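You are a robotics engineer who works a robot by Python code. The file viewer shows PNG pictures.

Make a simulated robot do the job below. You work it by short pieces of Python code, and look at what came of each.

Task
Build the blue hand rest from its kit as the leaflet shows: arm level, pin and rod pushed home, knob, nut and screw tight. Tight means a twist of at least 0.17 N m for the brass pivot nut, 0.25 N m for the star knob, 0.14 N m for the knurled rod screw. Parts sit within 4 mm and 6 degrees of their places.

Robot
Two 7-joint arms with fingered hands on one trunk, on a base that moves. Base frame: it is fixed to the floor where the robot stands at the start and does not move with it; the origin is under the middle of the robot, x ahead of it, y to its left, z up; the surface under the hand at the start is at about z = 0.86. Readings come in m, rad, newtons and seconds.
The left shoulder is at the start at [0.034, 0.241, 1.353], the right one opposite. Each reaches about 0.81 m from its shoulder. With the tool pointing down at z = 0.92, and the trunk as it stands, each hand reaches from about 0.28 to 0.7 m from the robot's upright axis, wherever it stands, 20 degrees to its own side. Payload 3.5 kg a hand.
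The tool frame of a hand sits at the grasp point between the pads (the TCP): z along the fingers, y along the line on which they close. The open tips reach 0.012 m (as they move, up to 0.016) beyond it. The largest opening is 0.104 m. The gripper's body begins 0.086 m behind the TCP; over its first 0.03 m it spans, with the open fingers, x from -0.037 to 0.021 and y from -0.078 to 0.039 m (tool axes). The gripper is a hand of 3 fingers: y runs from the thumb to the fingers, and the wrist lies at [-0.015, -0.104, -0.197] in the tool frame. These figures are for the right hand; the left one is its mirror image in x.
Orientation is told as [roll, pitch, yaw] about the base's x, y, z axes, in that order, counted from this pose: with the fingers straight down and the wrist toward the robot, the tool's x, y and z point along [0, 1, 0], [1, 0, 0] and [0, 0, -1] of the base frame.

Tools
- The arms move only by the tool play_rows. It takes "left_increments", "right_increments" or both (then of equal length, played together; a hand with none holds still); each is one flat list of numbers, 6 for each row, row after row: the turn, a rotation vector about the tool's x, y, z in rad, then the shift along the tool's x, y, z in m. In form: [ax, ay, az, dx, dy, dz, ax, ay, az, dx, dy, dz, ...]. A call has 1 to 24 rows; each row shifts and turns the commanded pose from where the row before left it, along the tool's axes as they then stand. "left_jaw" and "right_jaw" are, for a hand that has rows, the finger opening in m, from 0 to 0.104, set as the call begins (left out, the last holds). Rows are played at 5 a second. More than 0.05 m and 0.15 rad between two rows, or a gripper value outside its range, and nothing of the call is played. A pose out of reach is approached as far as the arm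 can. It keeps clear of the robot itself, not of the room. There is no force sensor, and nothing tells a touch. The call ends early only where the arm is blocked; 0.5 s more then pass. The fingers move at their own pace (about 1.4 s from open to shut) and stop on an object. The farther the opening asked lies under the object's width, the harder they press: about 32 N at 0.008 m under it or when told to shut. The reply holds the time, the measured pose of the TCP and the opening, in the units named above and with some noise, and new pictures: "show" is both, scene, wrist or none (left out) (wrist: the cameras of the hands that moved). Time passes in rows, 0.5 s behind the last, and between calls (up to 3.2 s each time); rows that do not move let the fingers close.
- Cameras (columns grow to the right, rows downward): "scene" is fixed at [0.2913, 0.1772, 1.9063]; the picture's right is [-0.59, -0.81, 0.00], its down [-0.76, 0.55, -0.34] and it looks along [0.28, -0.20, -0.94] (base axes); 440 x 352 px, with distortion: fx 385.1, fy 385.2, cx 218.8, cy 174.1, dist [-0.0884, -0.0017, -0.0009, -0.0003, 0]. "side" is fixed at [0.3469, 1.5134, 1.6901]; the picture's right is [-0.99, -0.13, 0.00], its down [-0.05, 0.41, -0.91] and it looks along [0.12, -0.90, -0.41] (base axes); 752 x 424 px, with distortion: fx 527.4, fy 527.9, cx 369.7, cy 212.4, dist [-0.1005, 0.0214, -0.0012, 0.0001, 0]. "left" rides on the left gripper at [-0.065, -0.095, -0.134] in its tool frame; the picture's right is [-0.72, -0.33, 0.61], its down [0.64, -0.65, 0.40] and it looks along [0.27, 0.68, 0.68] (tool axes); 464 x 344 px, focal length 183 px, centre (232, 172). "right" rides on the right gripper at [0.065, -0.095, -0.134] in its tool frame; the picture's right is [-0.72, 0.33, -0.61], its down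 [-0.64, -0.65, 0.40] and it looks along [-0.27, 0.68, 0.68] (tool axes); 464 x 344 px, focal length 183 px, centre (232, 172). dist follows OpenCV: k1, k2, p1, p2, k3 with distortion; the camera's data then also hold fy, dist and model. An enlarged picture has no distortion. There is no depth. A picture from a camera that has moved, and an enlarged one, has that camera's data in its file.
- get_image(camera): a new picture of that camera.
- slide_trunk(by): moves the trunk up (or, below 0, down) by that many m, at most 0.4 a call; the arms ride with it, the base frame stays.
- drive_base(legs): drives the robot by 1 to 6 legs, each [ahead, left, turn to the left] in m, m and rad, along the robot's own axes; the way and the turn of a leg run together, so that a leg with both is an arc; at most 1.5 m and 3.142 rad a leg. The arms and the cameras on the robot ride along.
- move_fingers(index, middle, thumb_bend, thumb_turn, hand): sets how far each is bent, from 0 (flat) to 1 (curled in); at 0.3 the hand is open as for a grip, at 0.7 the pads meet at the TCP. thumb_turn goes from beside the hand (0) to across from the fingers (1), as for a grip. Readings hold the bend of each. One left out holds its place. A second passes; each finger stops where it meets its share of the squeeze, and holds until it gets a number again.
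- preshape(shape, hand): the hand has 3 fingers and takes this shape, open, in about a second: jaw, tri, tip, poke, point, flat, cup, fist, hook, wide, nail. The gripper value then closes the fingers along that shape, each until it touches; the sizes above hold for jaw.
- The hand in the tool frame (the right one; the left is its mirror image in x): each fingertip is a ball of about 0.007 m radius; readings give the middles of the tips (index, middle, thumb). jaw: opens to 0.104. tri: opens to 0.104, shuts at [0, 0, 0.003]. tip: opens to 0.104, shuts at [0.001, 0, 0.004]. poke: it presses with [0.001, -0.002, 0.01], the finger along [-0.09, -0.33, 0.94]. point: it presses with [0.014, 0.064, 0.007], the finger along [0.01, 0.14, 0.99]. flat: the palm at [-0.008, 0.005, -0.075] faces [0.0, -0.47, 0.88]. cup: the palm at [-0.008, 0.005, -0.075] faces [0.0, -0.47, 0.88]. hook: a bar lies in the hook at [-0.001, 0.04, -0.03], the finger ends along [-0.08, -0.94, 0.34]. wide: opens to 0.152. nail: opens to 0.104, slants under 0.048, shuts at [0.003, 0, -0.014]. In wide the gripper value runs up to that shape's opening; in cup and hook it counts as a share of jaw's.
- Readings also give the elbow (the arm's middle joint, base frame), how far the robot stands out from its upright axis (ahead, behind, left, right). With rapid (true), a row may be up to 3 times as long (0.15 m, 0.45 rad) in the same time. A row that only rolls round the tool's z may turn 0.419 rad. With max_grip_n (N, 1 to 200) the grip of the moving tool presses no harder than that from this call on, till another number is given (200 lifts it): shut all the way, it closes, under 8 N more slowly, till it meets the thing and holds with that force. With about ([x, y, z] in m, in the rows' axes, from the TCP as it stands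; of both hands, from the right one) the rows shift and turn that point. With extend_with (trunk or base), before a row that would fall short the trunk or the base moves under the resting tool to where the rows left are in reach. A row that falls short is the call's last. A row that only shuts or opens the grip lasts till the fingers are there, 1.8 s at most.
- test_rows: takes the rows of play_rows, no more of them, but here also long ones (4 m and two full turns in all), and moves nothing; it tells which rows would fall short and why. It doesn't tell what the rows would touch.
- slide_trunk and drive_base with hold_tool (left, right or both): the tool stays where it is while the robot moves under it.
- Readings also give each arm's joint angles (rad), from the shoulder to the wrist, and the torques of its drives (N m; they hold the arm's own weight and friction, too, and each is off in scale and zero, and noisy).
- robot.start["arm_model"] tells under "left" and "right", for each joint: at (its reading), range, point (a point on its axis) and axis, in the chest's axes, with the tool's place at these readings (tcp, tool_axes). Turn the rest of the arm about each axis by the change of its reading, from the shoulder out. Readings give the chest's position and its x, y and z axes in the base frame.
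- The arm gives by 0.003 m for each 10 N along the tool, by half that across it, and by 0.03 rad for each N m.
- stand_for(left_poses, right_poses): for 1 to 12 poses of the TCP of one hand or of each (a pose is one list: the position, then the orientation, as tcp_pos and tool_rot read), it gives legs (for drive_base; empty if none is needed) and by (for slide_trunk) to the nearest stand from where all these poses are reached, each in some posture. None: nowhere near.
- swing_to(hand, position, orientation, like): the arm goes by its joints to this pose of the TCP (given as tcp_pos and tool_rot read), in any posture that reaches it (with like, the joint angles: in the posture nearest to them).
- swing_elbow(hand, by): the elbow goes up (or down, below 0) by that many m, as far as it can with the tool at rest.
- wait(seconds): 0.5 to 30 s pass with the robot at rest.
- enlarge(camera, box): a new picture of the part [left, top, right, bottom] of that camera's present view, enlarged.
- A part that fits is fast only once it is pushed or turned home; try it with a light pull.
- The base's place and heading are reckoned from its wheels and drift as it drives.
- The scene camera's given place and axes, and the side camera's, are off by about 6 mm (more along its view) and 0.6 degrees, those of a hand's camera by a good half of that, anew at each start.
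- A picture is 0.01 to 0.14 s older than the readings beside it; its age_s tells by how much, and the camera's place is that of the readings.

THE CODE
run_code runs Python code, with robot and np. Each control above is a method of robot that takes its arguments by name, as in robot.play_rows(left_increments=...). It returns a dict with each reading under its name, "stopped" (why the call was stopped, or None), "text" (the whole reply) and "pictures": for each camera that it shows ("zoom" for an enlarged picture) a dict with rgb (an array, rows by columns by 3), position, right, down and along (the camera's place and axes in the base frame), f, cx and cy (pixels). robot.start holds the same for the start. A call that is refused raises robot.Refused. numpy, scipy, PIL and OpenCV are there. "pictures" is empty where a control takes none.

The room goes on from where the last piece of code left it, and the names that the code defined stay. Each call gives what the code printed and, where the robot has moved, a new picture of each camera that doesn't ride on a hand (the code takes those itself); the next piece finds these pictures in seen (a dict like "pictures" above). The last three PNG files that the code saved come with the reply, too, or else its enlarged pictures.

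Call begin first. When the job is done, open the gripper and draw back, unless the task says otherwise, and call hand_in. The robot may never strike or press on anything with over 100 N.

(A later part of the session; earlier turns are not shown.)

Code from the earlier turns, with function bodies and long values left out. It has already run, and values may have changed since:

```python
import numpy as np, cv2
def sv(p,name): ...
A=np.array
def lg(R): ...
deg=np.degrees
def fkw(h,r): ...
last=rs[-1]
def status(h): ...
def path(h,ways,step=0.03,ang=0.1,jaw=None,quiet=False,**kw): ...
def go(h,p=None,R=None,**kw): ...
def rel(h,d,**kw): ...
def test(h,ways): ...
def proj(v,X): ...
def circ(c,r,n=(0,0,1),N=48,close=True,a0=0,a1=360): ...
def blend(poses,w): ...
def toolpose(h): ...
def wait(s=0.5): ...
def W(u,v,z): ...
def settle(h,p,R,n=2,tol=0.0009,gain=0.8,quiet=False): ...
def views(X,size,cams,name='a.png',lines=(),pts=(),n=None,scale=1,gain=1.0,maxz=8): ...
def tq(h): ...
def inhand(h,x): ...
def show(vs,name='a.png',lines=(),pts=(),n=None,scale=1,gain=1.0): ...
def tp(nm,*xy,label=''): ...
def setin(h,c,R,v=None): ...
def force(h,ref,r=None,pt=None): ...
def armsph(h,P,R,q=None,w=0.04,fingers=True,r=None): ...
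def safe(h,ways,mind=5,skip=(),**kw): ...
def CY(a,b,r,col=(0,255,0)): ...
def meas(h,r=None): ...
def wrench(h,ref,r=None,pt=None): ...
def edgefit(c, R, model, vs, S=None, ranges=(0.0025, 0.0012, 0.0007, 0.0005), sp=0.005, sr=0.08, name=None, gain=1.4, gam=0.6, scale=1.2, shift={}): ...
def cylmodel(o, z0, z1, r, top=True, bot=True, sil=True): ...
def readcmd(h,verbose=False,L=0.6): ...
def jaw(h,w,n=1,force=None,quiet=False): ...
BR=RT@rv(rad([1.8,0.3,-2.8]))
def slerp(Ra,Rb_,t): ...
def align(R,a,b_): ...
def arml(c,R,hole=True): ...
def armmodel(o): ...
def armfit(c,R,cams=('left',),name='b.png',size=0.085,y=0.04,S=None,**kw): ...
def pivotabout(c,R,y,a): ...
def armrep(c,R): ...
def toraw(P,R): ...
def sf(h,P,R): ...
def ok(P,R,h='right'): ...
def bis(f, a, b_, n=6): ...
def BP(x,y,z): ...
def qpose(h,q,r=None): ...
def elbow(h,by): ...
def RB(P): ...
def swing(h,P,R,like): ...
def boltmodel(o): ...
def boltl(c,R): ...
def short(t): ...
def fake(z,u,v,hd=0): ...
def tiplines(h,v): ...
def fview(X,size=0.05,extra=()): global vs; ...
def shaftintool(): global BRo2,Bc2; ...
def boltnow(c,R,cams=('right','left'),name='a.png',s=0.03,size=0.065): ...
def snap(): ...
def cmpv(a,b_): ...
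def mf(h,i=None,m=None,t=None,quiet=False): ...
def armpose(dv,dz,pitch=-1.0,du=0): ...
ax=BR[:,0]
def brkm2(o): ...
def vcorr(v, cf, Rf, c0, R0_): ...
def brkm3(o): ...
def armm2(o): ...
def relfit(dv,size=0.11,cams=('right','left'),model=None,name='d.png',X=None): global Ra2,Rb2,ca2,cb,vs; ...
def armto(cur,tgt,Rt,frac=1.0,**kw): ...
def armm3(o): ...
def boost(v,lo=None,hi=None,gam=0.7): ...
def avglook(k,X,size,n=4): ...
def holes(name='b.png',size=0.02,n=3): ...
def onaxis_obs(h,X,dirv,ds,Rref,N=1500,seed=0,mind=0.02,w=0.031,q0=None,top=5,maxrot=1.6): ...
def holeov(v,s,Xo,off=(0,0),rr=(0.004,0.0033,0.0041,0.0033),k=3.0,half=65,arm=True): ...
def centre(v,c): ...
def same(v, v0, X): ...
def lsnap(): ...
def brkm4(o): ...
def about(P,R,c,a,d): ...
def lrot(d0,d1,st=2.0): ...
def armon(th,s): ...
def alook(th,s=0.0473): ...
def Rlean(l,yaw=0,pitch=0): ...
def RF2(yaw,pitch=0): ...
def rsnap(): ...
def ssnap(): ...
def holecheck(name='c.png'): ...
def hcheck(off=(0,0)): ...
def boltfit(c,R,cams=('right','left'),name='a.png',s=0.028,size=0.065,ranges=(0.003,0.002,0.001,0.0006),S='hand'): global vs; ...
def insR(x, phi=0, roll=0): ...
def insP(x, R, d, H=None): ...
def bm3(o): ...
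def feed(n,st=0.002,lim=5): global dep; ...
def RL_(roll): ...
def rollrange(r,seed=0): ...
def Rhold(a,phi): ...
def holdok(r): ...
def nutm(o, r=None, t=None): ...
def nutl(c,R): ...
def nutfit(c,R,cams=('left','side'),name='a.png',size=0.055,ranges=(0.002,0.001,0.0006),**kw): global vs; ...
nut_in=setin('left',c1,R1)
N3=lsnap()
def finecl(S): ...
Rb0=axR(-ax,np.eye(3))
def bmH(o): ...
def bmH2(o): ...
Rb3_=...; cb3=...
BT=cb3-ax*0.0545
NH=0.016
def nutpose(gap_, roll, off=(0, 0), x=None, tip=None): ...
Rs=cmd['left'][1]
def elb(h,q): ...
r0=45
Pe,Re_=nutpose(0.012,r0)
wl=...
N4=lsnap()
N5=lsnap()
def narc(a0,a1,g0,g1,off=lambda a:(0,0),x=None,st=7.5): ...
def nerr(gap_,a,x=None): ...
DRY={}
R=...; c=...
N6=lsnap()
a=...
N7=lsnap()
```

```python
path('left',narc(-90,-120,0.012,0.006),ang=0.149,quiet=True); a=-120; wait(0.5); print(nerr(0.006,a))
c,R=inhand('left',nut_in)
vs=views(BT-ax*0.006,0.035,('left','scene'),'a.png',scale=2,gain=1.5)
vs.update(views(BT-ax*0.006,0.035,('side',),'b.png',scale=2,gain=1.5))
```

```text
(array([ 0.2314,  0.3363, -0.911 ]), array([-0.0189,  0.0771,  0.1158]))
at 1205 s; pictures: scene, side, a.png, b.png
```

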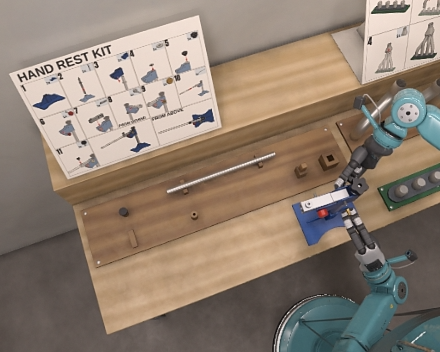

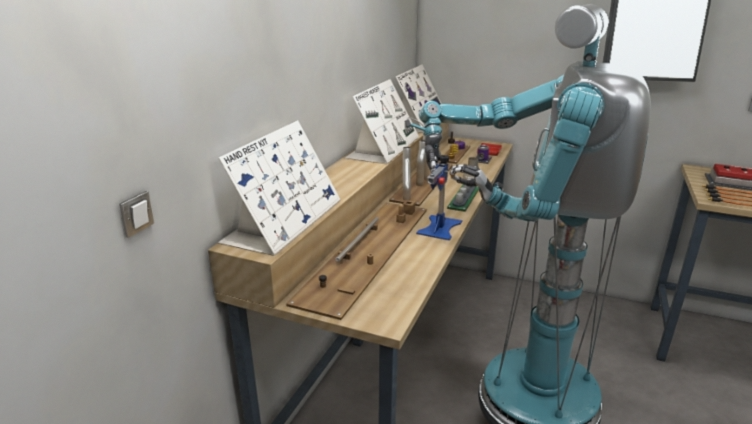

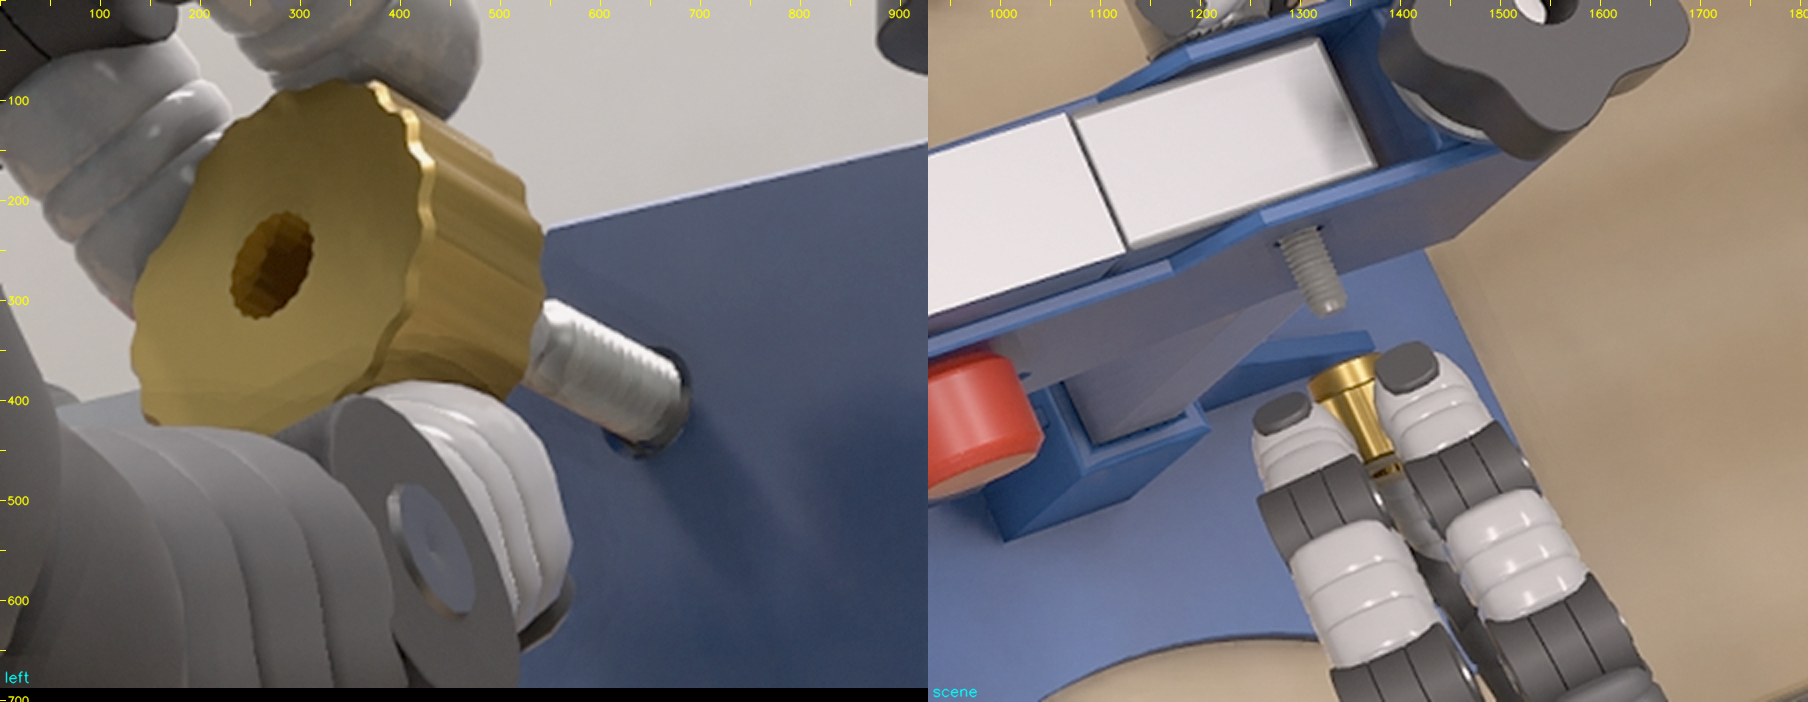

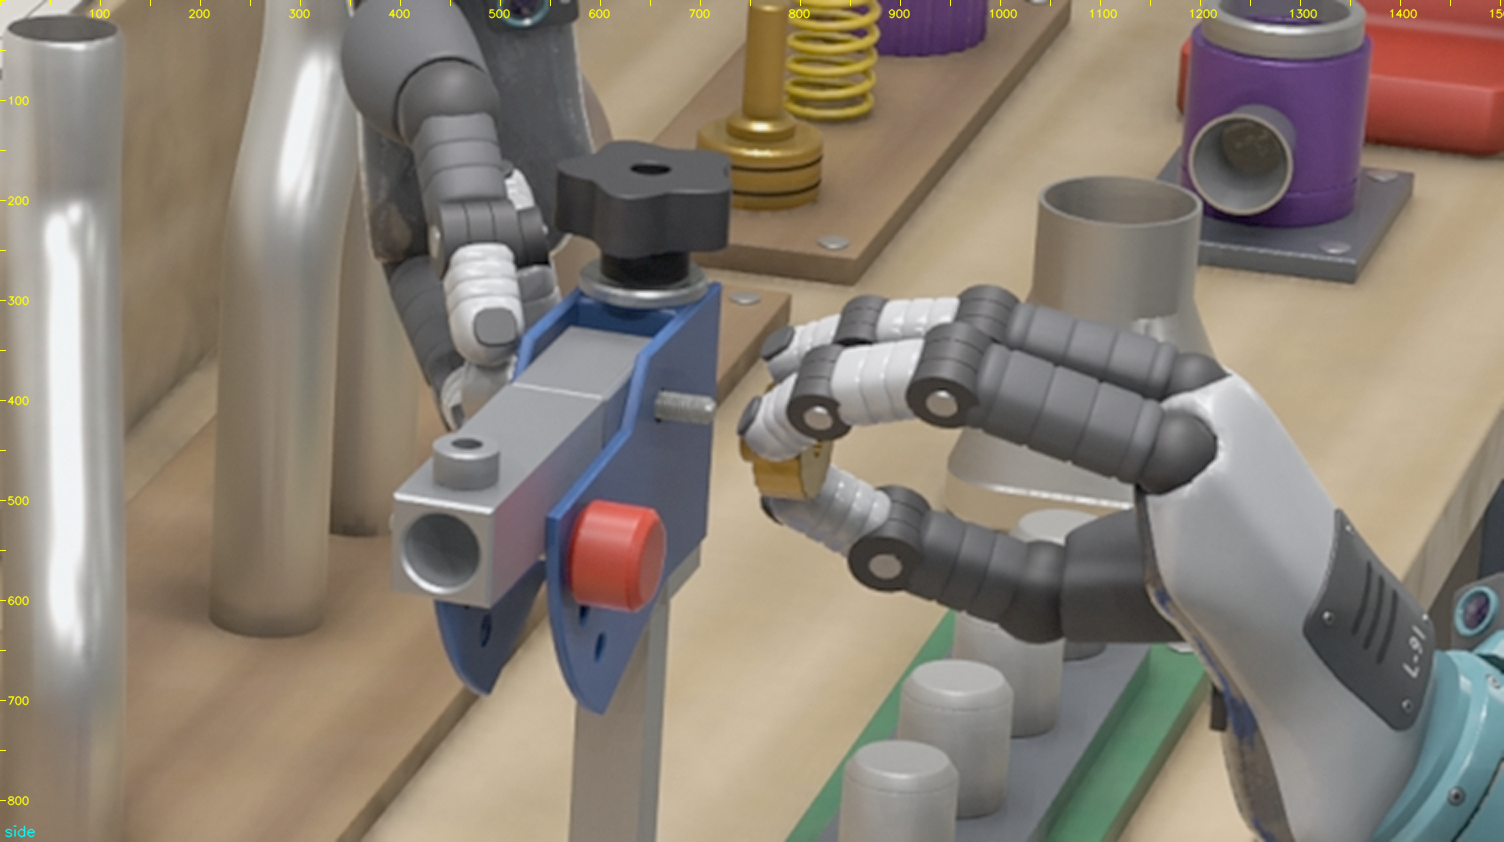

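```python
def nutm2(o): return nutm(o)+cylmodel(o,0.0115,0.0157,0.0055,bot=False)
def thrm(o): return cylmodel(o,-0.012,-0.002,0.003,top=False,bot=False)+[circ((0,0,-0.0003),0.002,(0,0,1),12)]+([circ((0,0,-0.0133),0.004,(0,0,1),16)] if 0 else [])
def handS2(h,w,k=0.9):
    P,Q=toolpose(h); return np.concatenate(list(armsph(h,P,Q,None,w).values()))*[1,1,1,k]
c,R=inhand('left',nut_in)
c1,R1=edgefit(c,R,nutm2,vs,handS2('left',0.022),ranges=(0.0012,0.0008,0.0005),sp=0.001,sr=0.03,name='c.png',scale=1.15)
x=setin('left',c1,R1,vs['left']); print('nut in hand',(x[0]*1000).round(1),x[1][:,2].round(3),'was',(nut_in[0]*1000).round(1),nut_in[1][:,2].round(3))
ct,Rt=edgefit(BT,Rb0,thrm,vs,None,ranges=(0.0015,0.001,0.0005),sp=0.001,sr=0.004,name='d.png',scale=1.15)
print('tip vs BT',(BR.T@(ct-BT)*1000).round(2),'hub rel tip',(BR.T@(c1+R1[:,2]*NH-ct)*1000).round(2),'axis',(BR.T@R1[:,2]).round(3))
```

```text
nut in hand [ 0.9  6.6 -1.1] [-0.108 -0.122  0.987] was [ 0.4  5.9 -0.8] [-0.064 -0.107  0.992]
tip vs BT [0.42 1.82 1.31] hub rel tip [-6.78 -1.36 -1.66] axis [ 0.999 -0.044  0.009]
at 1205 s; pictures: c.png, d.png
```

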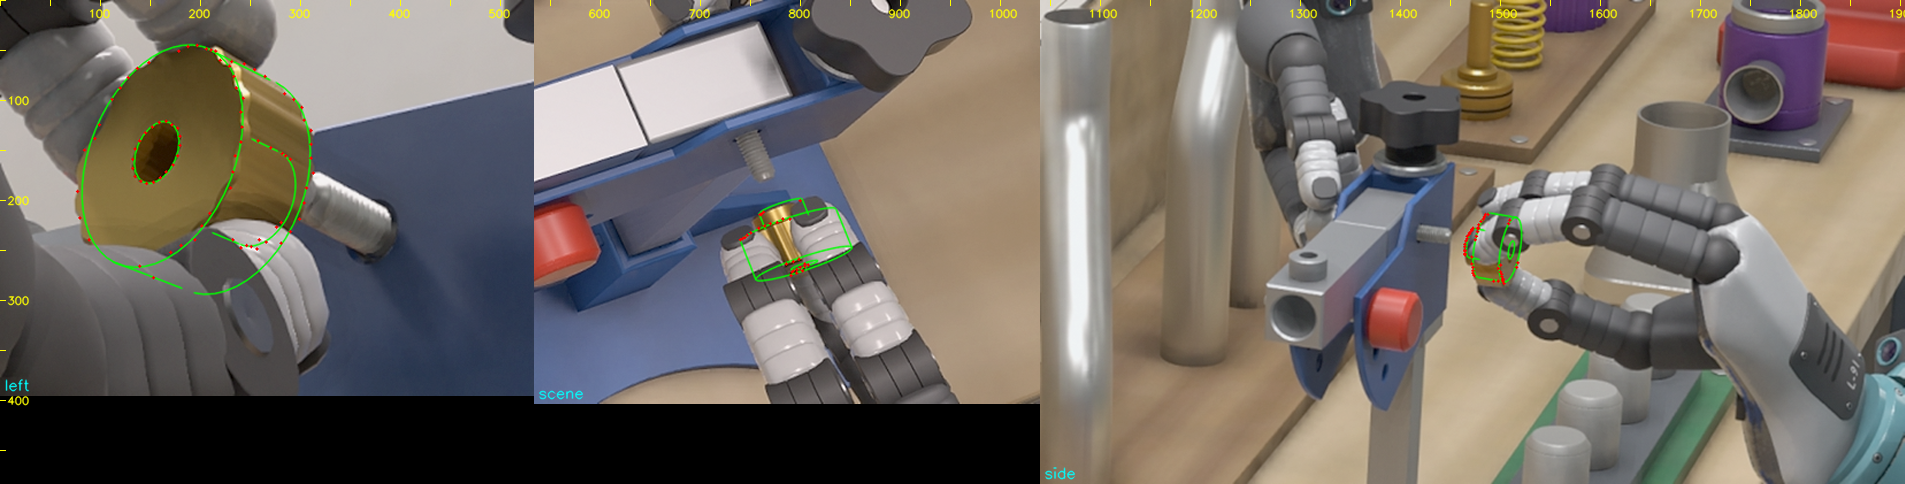

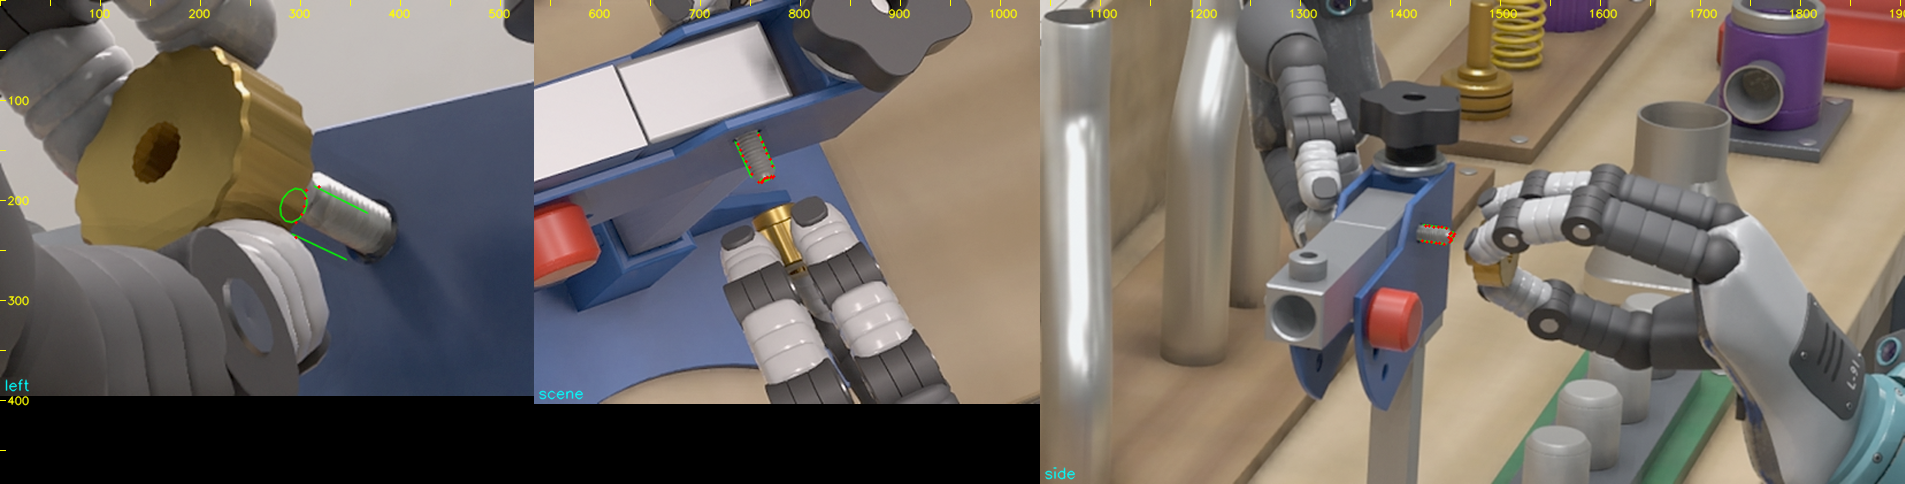

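```python
BT=BT+BR@A([0.0004,0.0016,0.0012])
path('left',narc(-120,-50,0.006,0.005),ang=0.149,quiet=True); a=-50; wait(0.5); print(nerr(0.005,a))
def nviews(X,size=0.035):
    global vs
    vs={k:avglook(k,X,size,2) for k in ('left','scene','side')}
    def crop(v,half):
        uv=proj(v,X); x0,y0=int(uv[0])-half,int(uv[1])-half; x0=max(0,x0); y0=max(0,y0); return dict(v,rgb=v['rgb'][y0:y0+2*half,x0:x0+2*half],cx=v['cx']-x0,cy=v['cy']-y0)
    def up(v,k): return dict(v,rgb=cv2.resize(v['rgb'],None,fx=k,fy=k,interpolation=cv2.INTER_CUBIC),f=v['f']*k,cx=v['cx']*k,cy=v['cy']*k)
    vs['scene']=up(crop(vs['scene'],80),2); vs['side']=up(crop(vs['side'],55),3)
    return vs
vs=nviews(BT-ax*0.006); show(vs,'a.png',scale=1.7,gain=1.4)
```

```text
(array([ 0.9382, -0.0149,  0.7978]), array([-0.0938, -0.047 ,  0.1389]))
at 1208 s; pictures: scene, side, a.png
```

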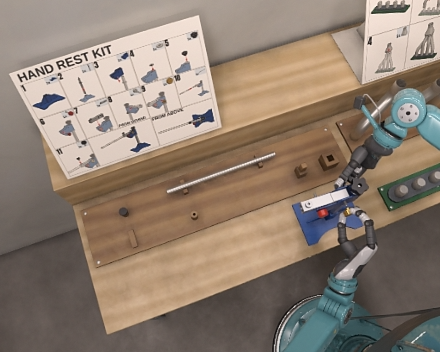

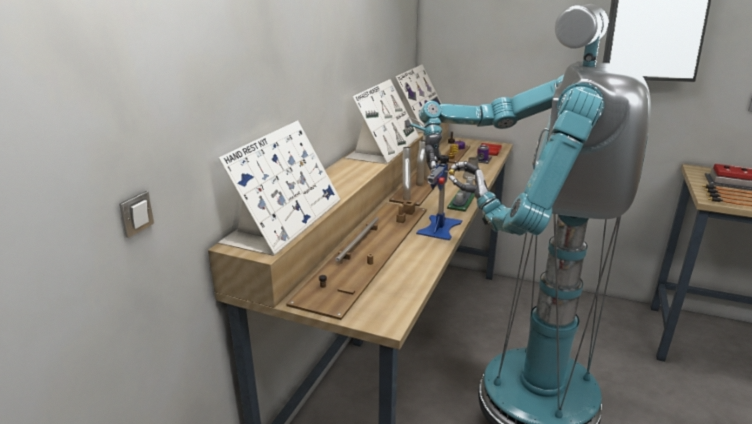

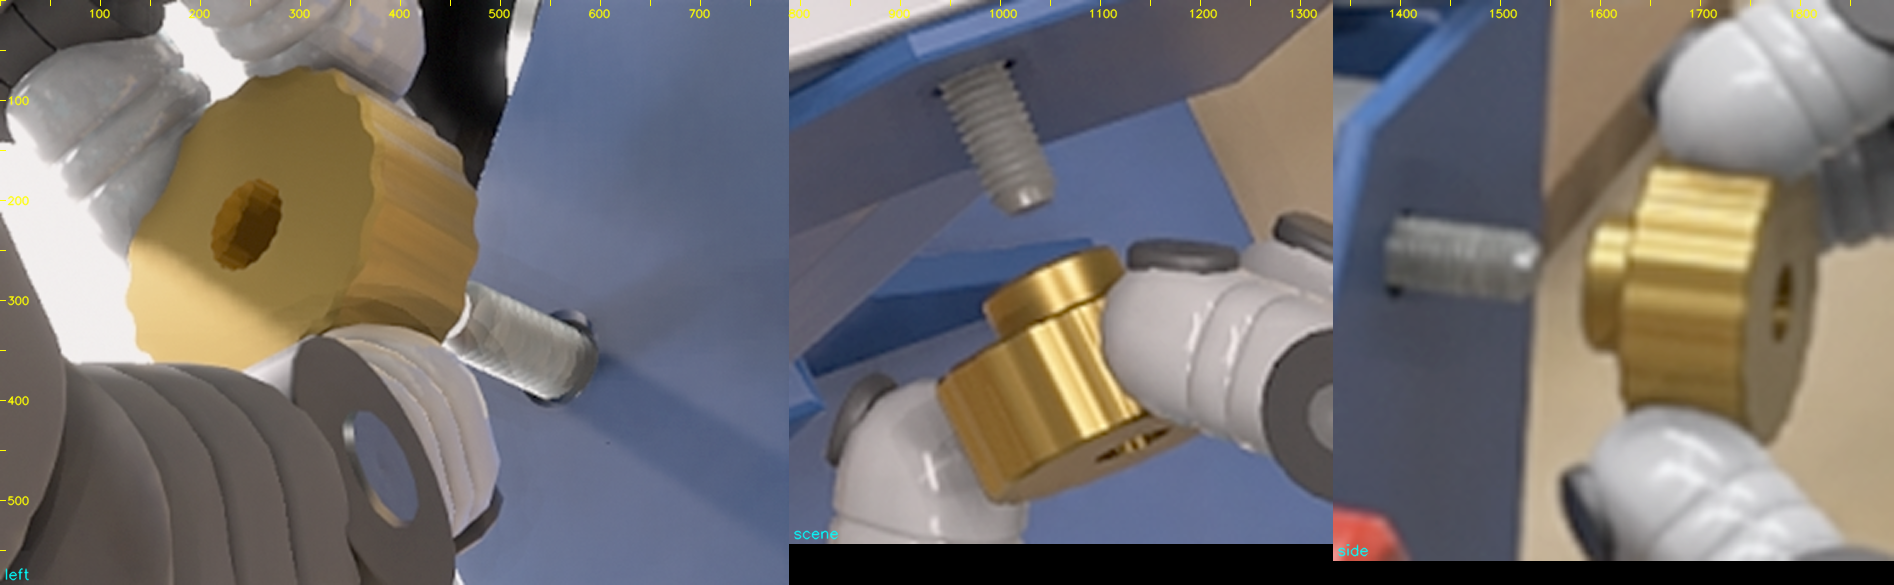

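```python
def nutm2(o): return nutm(o)+cylmodel(o,0.0118,0.0155,0.0058,bot=False)
def nalign(name='c.png',upd_in=False):
    global ct,c1,R1,nut_in
    v2={k:vs[k] for k in ('scene','side')}; c,R=inhand('left',nut_in)
    c1,R1=edgefit(c,R,nutm2,v2,handS2('left',0.022),ranges=(0.0015,0.001,0.0006,0.0004),sp=0.002,sr=0.05,name=name,scale=1.7)
    ct,Rt=edgefit(BT,Rb0,thrm,v2,None,ranges=(0.0012,0.0007,0.0005),sp=0.001,sr=0.01,name='d.png',scale=1.7)
    x=setin('left',c1,R1); print('nut in hand',(x[0]*1000).round(1),x[1][:,2].round(3),'was',(nut_in[0]*1000).round(1),nut_in[1][:,2].round(3))
    print('tip vs BT',(BR.T@(ct-BT)*1000).round(2),'bolt axis',(BR.T@Rt[:,2]).round(3),'hub rel tip',(BR.T@(c1+R1[:,2]*NH-ct)*1000).round(2),'nut axis',(BR.T@R1[:,2]).round(3))
nalign()
h1=tp('a',(1133,441),(1783,303),label='outer hole'); print((BR.T@(h1-c1)*1000).round(2))
show({'left':vs['left']},'b.png',lines=nutl(c1,R1)+[CY(ct,ct+ax*0.0133,0.003)],scale=1.7)
```

```text
nut in hand [ 1.9  5.7 -1.5] [-0.06  -0.123  0.991] was [ 0.4  5.9 -0.8] [-0.064 -0.107  0.992]
tip vs BT [0.12 0.08 0.1 ] bolt axis [-1.    -0.001  0.003] hub rel tip [-5.28  1.79  0.43] nut axis [ 1.     0.016 -0.01 ]
outer hole [ 0.3279 -0.1089  1.082 ] [0.19, 0.19]
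[ 0.07 -0.95 -0.16]
at 1208 s; pictures: c.png, d.png, b.png
```

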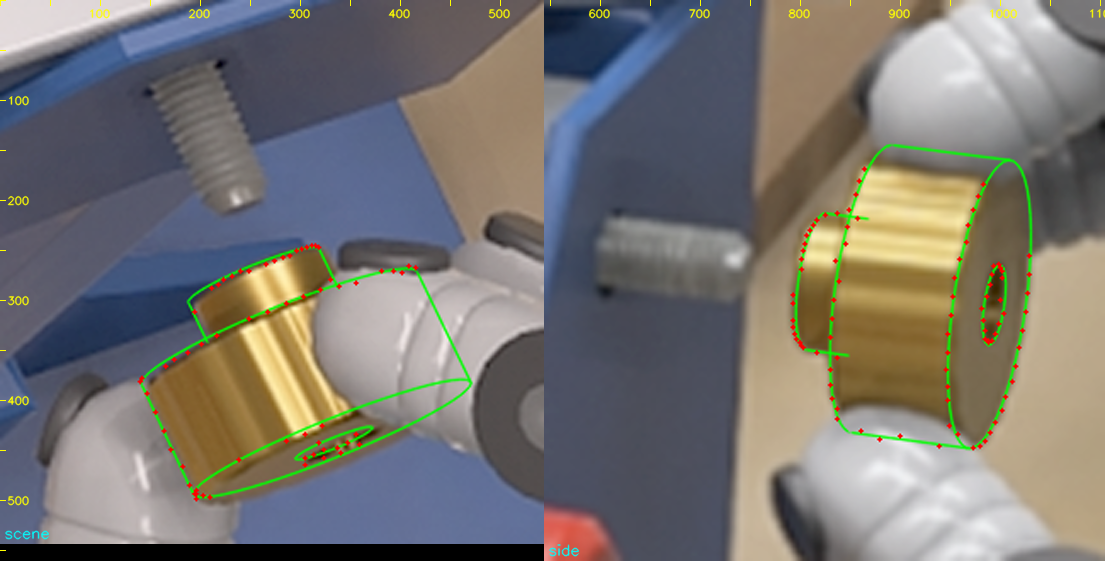

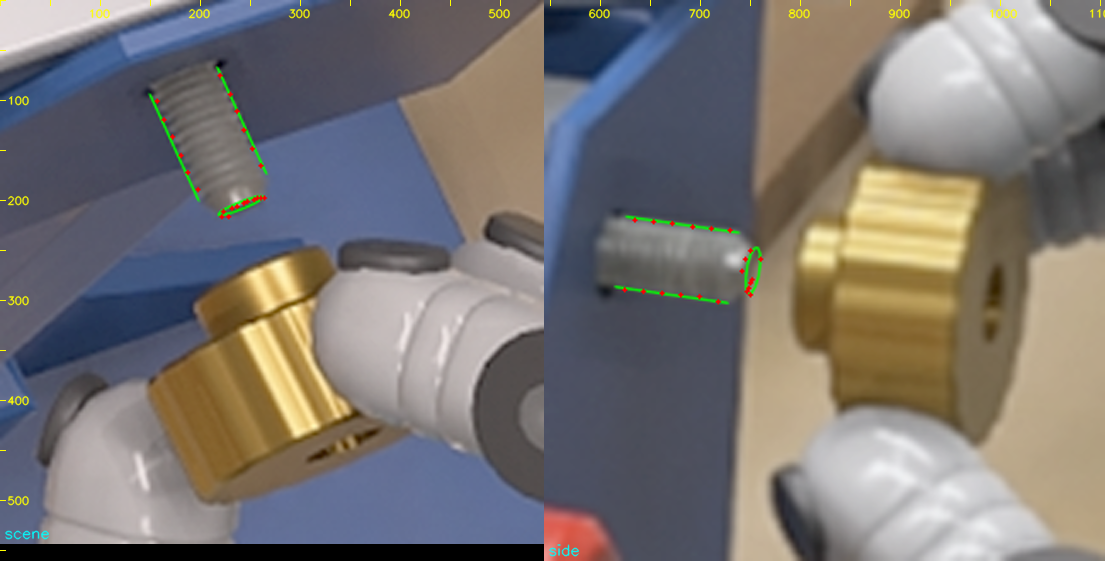

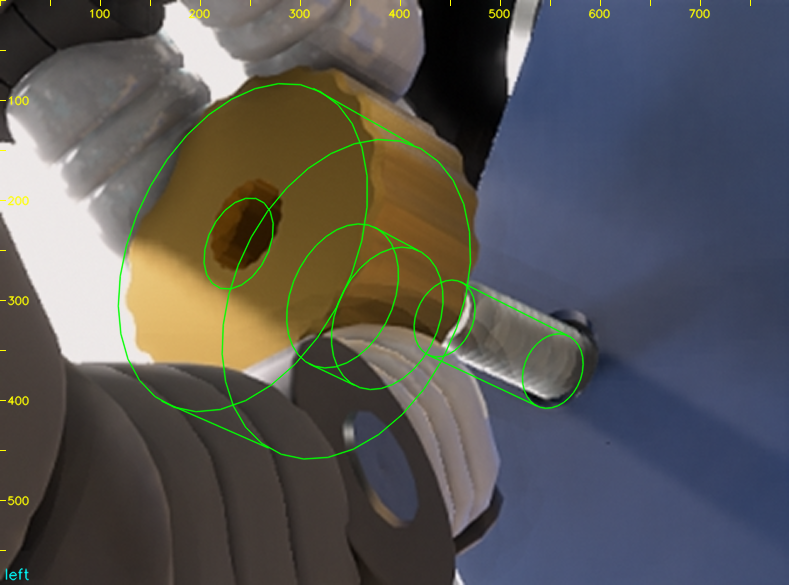

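```python
rel('left',BR@A([0.003,-0.0011,-0.0004]),step=0.002,quiet=True); wait(0.5)
nut_in=(A([0.0012,0.0060,-0.0013]),align(np.eye(3),[0,0,1],[-0.065,-0.118,0.99]))
vs=nviews(BT-ax*0.006); show(vs,'a.png',scale=1.7,gain=1.4); nalign()
```

```text
nut in hand [ 0.6  5.1 -1.4] [-0.061 -0.111  0.992] was [ 1.2  6.  -1.3] [-0.065 -0.118  0.991]
tip vs BT [-0.07  0.03  0.05] bolt axis [-1.    -0.     0.005] hub rel tip [-2.04 -0.52 -1.24] nut axis [ 1.     0.007 -0.001]
at 1209 s; pictures: scene, side, a.png, c.png, d.png
```

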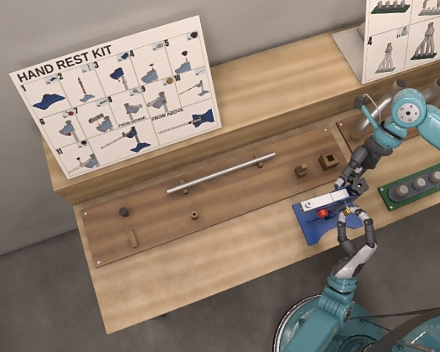

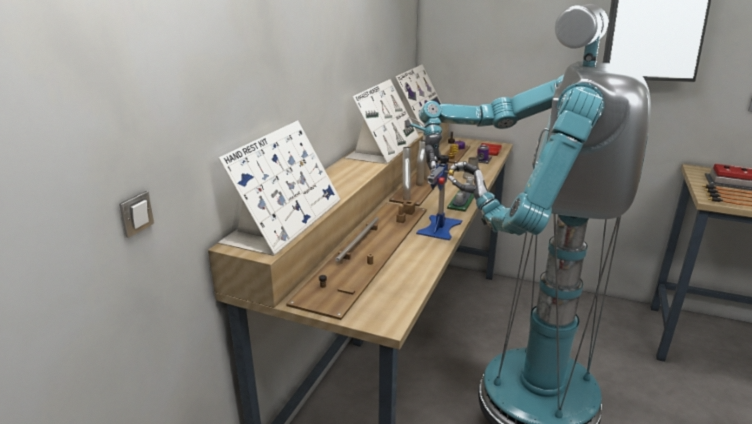

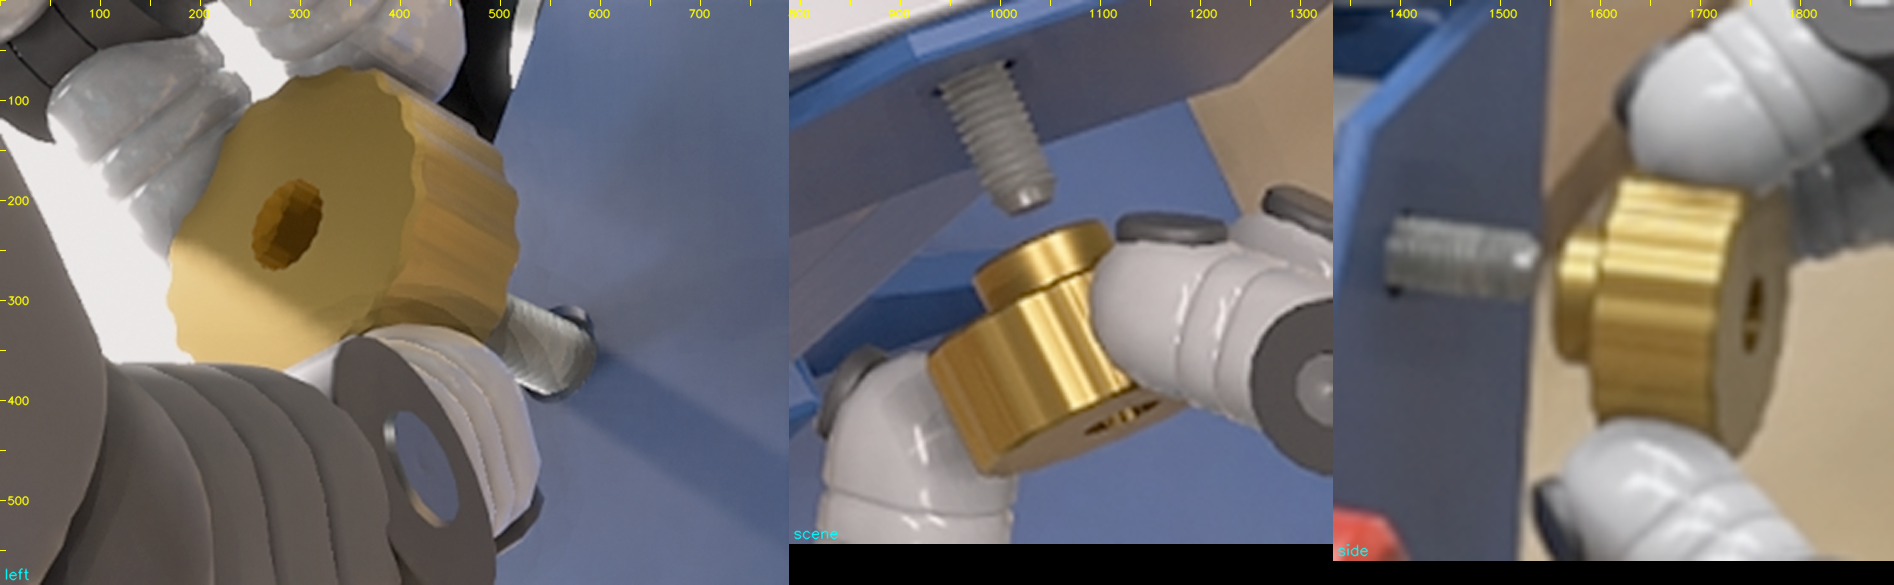

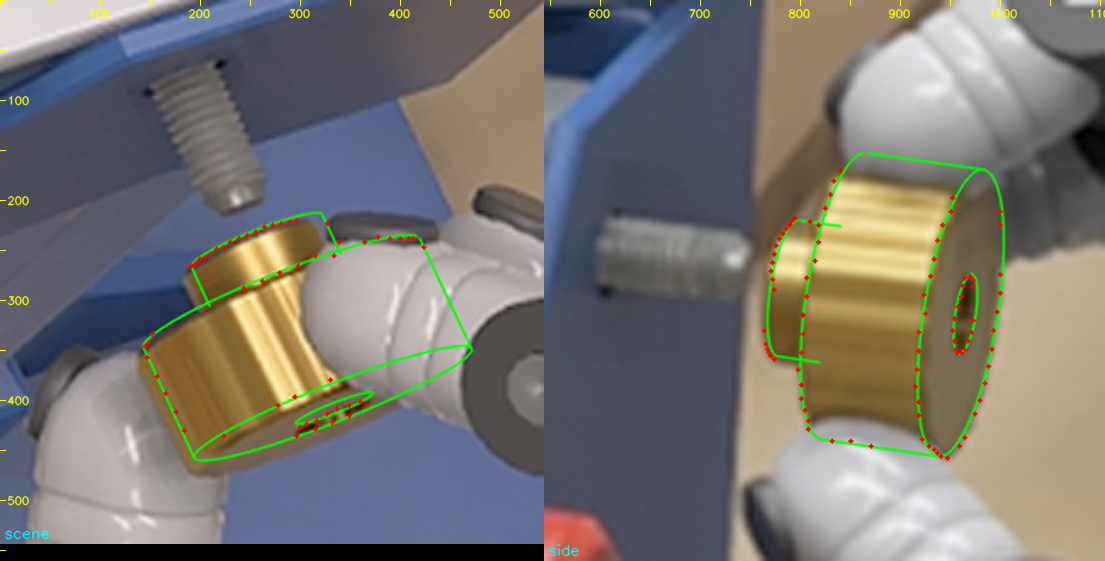

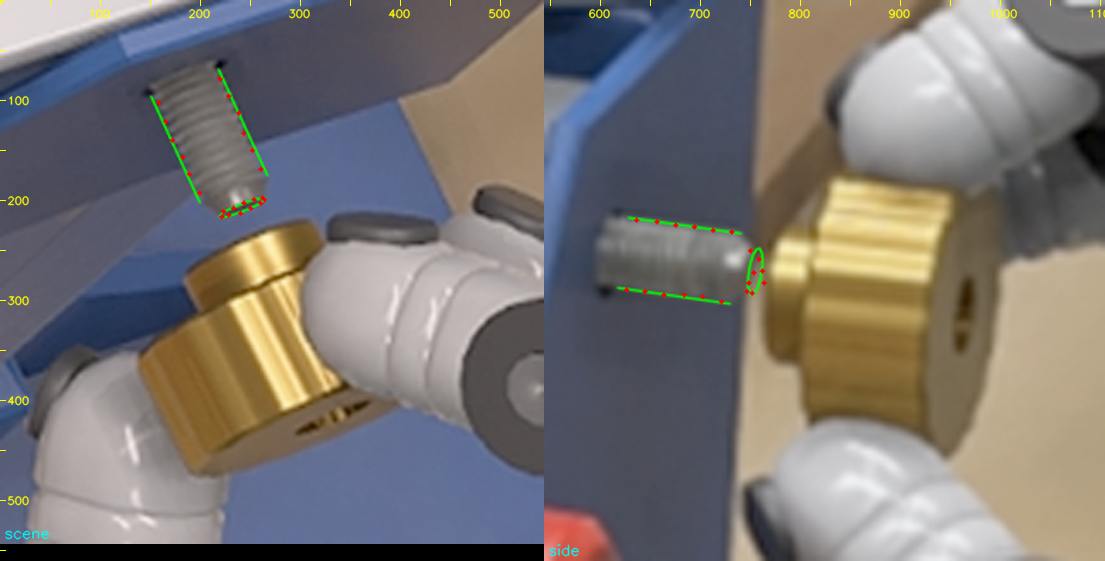

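```python
h1=tp('a',(1122,418),(1753,313),label='outer hole'); h2=tp('a',(1040,248),(1564,294),label='hub'); t1=tp('a',(1027,206),(1535,270),label='tip'); t0=tp('a',(974,78),(1400,253),label='root')
print('hole',(BR.T@(h1-t1)*1000).round(2),'hub',(BR.T@(h2-t1)*1000).round(2),'root',(BR.T@(t0-t1)*1000).round(2),'tip-BT',(BR.T@(t1-BT)*1000).round(2))
```

```text
outer hole [ 0.3304 -0.1096  1.0805] [0.37, 0.37]
hub [ 0.3465 -0.1102  1.0797] [0.66, 0.66]
tip [ 0.3496 -0.1102  1.0815] [0.25, 0.25]
root [ 0.3615 -0.1114  1.0809] [0.35, 0.35]
hole [-19.23  -0.31  -1.06] hub [-3.05 -0.2  -1.78] root [11.99 -0.63 -0.45] tip-BT [0.64 0.4  0.15]
at 1209 s; pictures: none, as the robot has not moved
```

```python
rel('left',BR@A([0.001,0.0002,0.0011]),quiet=True); refL=wait(0.5); refR=refL; ng=0.002
def nfeed(n,st=0.001,lim=3):
    global ng
    for i in range(n):
        rel('left',ax*st,quiet=True); ng-=st; F=force('left',refL); G_=force('right',refR); print(round(ng*1000,1),'L',F.round(1),'R',G_.round(1))
        if F[0]>lim or -G_[0]>lim: return
nfeed(7)
vs=nviews(BT-ax*0.003); show(vs,'a.png',scale=1.7,gain=1.4)
```

```text
1.0 L [-0.   0.1 -0.1] R [ 0.  -0.2  0.2]
0.0 L [ 1.  -0.7  0. ] R [ 0.2 -0.1  0. ]
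-1.0 L [ 1.  -0.5  0. ] R [ 0.1 -0.1 -0.1]
-2.0 L [ 0.6 -0.5 -0.1] R [ 0.  -0.1  0. ]
-3.0 L [ 0.5  0.1 -0.1] R [ 0.1 -0.   0. ]
-4.0 L [ 0.9 -0.3  0.1] R [-0.  -0.  -0.1]
-5.0 L [-0.3 -0.1  0.3] R [ 0.1 -0.1  0.1]
at 1213 s; pictures: scene, side, a.png
```

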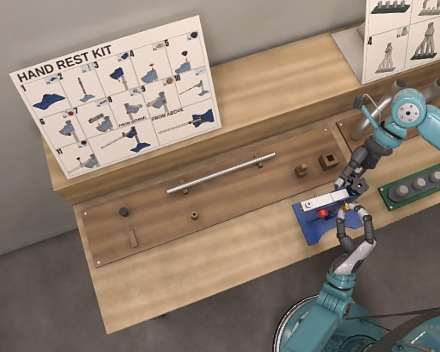

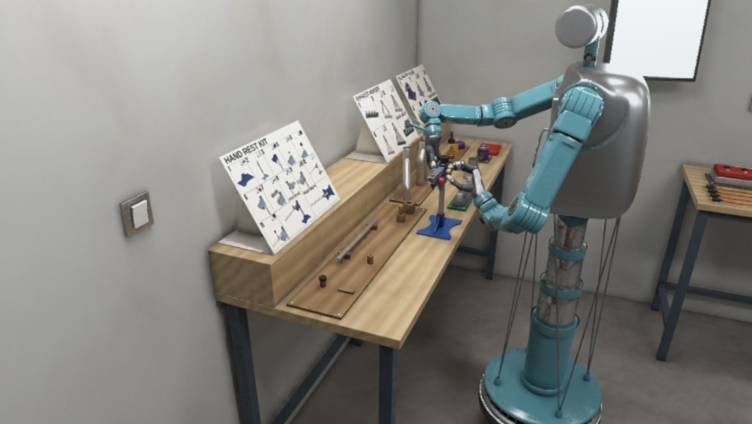

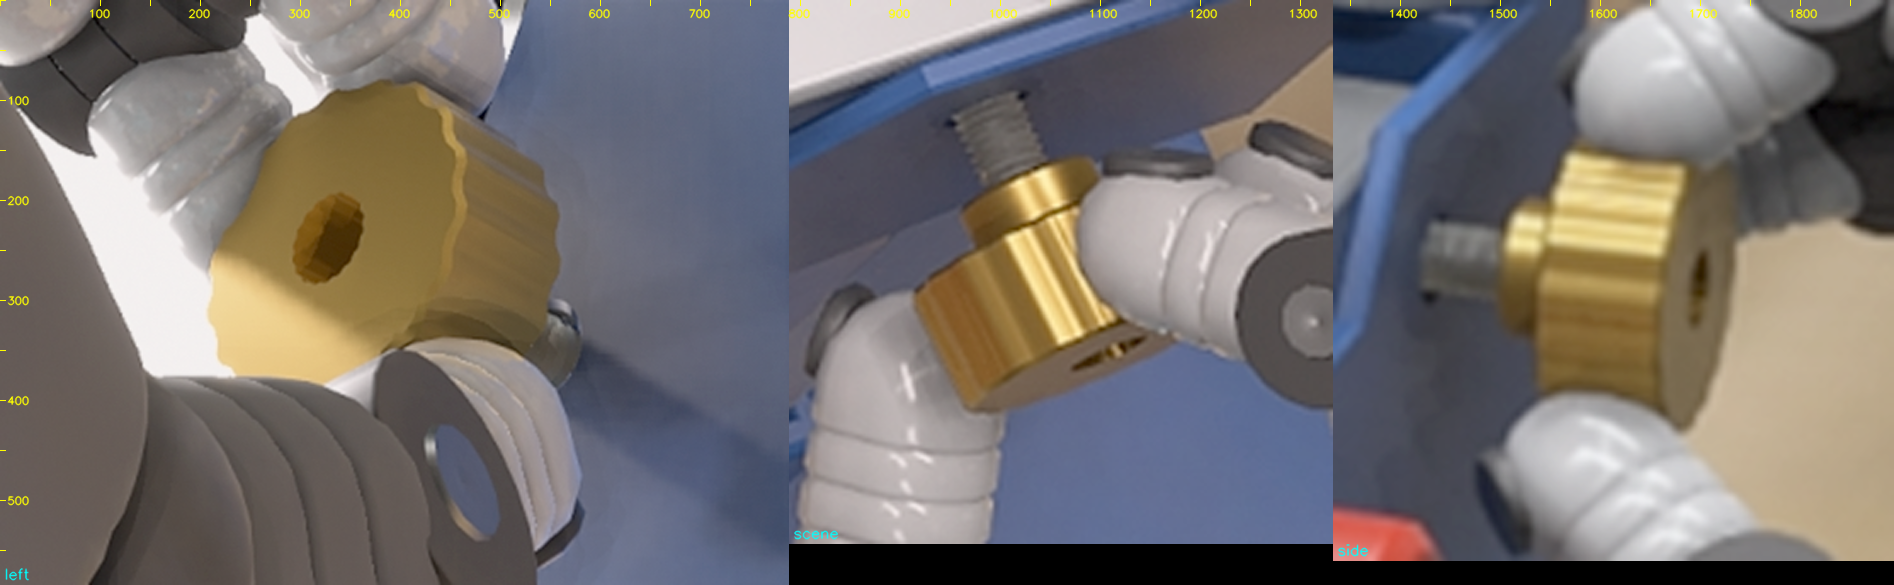

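```python
import inspect
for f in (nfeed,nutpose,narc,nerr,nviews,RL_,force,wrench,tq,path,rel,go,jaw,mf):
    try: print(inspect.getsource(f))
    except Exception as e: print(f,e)
status()
print(ng, nut_in)
```

```text
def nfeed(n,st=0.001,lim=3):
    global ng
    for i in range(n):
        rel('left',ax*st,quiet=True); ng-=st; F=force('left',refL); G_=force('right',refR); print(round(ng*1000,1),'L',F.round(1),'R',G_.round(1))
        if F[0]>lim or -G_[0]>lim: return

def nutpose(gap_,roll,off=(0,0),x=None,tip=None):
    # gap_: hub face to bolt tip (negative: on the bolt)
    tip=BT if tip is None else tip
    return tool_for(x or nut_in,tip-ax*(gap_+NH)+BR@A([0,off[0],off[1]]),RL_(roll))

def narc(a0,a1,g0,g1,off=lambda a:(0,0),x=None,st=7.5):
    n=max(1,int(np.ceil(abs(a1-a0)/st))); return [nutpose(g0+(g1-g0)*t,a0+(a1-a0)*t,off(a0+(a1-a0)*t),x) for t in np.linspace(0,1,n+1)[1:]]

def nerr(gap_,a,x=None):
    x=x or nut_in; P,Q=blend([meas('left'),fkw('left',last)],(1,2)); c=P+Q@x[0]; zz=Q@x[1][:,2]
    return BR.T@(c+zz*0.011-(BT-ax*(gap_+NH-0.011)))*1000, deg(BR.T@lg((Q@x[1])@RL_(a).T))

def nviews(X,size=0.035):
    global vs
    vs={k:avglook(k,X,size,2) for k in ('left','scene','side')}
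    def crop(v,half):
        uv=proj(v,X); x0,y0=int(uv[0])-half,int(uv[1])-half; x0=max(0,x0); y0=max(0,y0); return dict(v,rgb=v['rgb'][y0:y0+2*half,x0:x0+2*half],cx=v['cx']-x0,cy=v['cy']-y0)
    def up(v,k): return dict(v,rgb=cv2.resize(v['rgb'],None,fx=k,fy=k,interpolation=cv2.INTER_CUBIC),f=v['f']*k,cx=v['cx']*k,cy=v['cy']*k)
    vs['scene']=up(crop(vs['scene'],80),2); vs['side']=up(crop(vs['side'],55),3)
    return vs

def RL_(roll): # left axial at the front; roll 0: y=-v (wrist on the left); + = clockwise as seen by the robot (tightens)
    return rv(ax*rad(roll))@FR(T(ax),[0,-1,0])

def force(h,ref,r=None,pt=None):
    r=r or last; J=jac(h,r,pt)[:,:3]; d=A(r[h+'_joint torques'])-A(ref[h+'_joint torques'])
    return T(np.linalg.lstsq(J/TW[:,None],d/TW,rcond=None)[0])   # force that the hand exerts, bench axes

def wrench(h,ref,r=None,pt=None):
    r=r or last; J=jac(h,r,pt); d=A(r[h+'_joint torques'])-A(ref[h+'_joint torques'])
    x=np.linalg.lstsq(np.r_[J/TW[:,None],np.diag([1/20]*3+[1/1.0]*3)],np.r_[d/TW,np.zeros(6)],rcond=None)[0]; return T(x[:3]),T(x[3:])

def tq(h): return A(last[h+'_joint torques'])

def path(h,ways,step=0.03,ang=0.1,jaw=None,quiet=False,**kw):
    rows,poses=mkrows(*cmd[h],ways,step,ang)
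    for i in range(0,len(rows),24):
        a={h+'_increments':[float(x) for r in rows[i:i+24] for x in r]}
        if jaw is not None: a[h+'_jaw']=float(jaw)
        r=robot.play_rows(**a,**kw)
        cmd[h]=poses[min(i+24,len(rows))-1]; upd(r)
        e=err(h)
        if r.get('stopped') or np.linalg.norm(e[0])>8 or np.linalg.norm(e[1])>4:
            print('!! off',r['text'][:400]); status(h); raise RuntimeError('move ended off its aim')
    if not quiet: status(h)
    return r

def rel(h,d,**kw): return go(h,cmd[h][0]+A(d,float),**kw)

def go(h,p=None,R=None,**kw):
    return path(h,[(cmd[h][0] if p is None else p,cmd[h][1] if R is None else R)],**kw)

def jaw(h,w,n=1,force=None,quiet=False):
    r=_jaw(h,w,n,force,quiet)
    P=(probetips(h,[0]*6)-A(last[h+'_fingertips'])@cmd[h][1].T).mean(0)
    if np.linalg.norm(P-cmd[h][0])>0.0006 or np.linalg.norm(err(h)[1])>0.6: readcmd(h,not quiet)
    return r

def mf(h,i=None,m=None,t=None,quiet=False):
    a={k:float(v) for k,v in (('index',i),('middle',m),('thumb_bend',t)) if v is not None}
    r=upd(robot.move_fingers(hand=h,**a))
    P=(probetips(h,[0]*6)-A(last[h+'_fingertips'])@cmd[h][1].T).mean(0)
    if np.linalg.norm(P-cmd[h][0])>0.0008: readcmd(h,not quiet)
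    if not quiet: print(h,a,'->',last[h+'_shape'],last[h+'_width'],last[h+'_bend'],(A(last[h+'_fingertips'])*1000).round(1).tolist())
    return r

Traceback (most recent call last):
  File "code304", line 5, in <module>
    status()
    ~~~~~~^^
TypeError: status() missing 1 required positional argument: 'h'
at 1213 s; pictures: none, as the robot has not moved
```

```python
status('left'); status('right')
print(ng, nut_in)
print(nerr(ng,-50))
vs=nviews(BT); show(vs,'a.png',scale=1.7)
```

```text
left t 1212.9 p [ 0.3005 -0.1928  1.0768] rpy [ 100.5  -50.  -116.9] err mm [-0.4 -0.3 -0.5] deg [-0.14  0.03  0.13] w 0.0187 q [ 0.34  0.45 -1.32  1.52 -2.16 -1.12  1.66]
right t 1212.9 p [ 0.3568 -0.2187  1.0811] rpy [ -26.6   70.  -109.4] err mm [-0.3 -2.4  0.8] deg [ 0.2  -0.09  0.16] w 0.0133 q [ 1.04  0.13 -0.87  0.96  1.4  -1.65  1.9 ]
-0.005 (array([ 0.0012,  0.006 , -0.0013]), array([[ 0.9979, -0.0039, -0.0651],
       [-0.0039,  0.993 , -0.1181],
       [ 0.0651,  0.1181,  0.9909]]))
(array([ 0.988 , -1.2136,  1.5832]), array([-0.5146,  0.4926,  0.4768]))
at 1213 s; pictures: a.png
```

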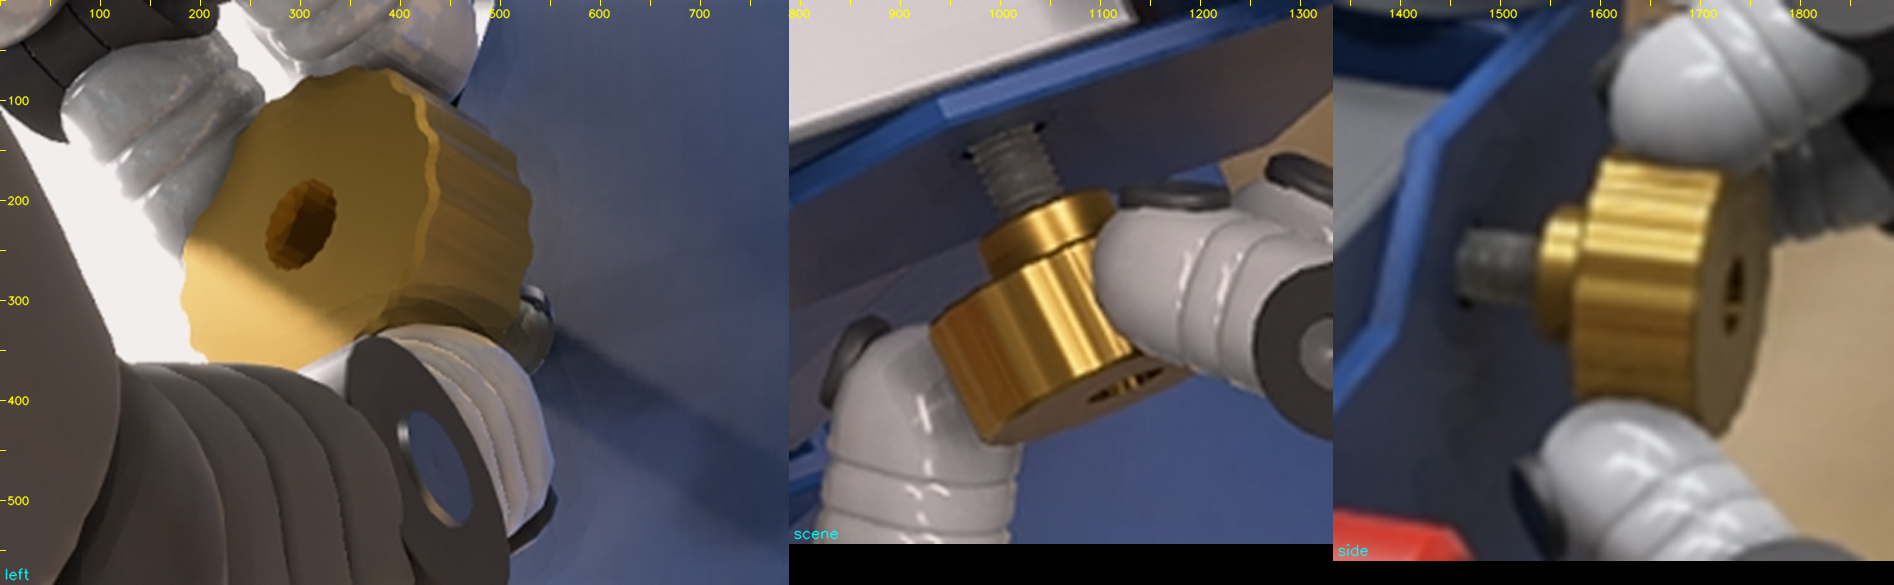

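```python
V0=dict(vs)
nfeed(3,0.001,2.5)
vs=nviews(BT); show(vs,'a.png',scale=1.7)
```

```text
-6.0 L [ 0.6 -0.4  0.2] R [ 0.2 -0.2  0.2]
-7.0 L [ 0.9 -0.8  0.1] R [ 0.  -0.1  0.2]
-8.0 L [ 0.7 -0.2  0.2] R [ 0.   0.1 -0.2]
at 1214 s; pictures: scene, side, a.png
```

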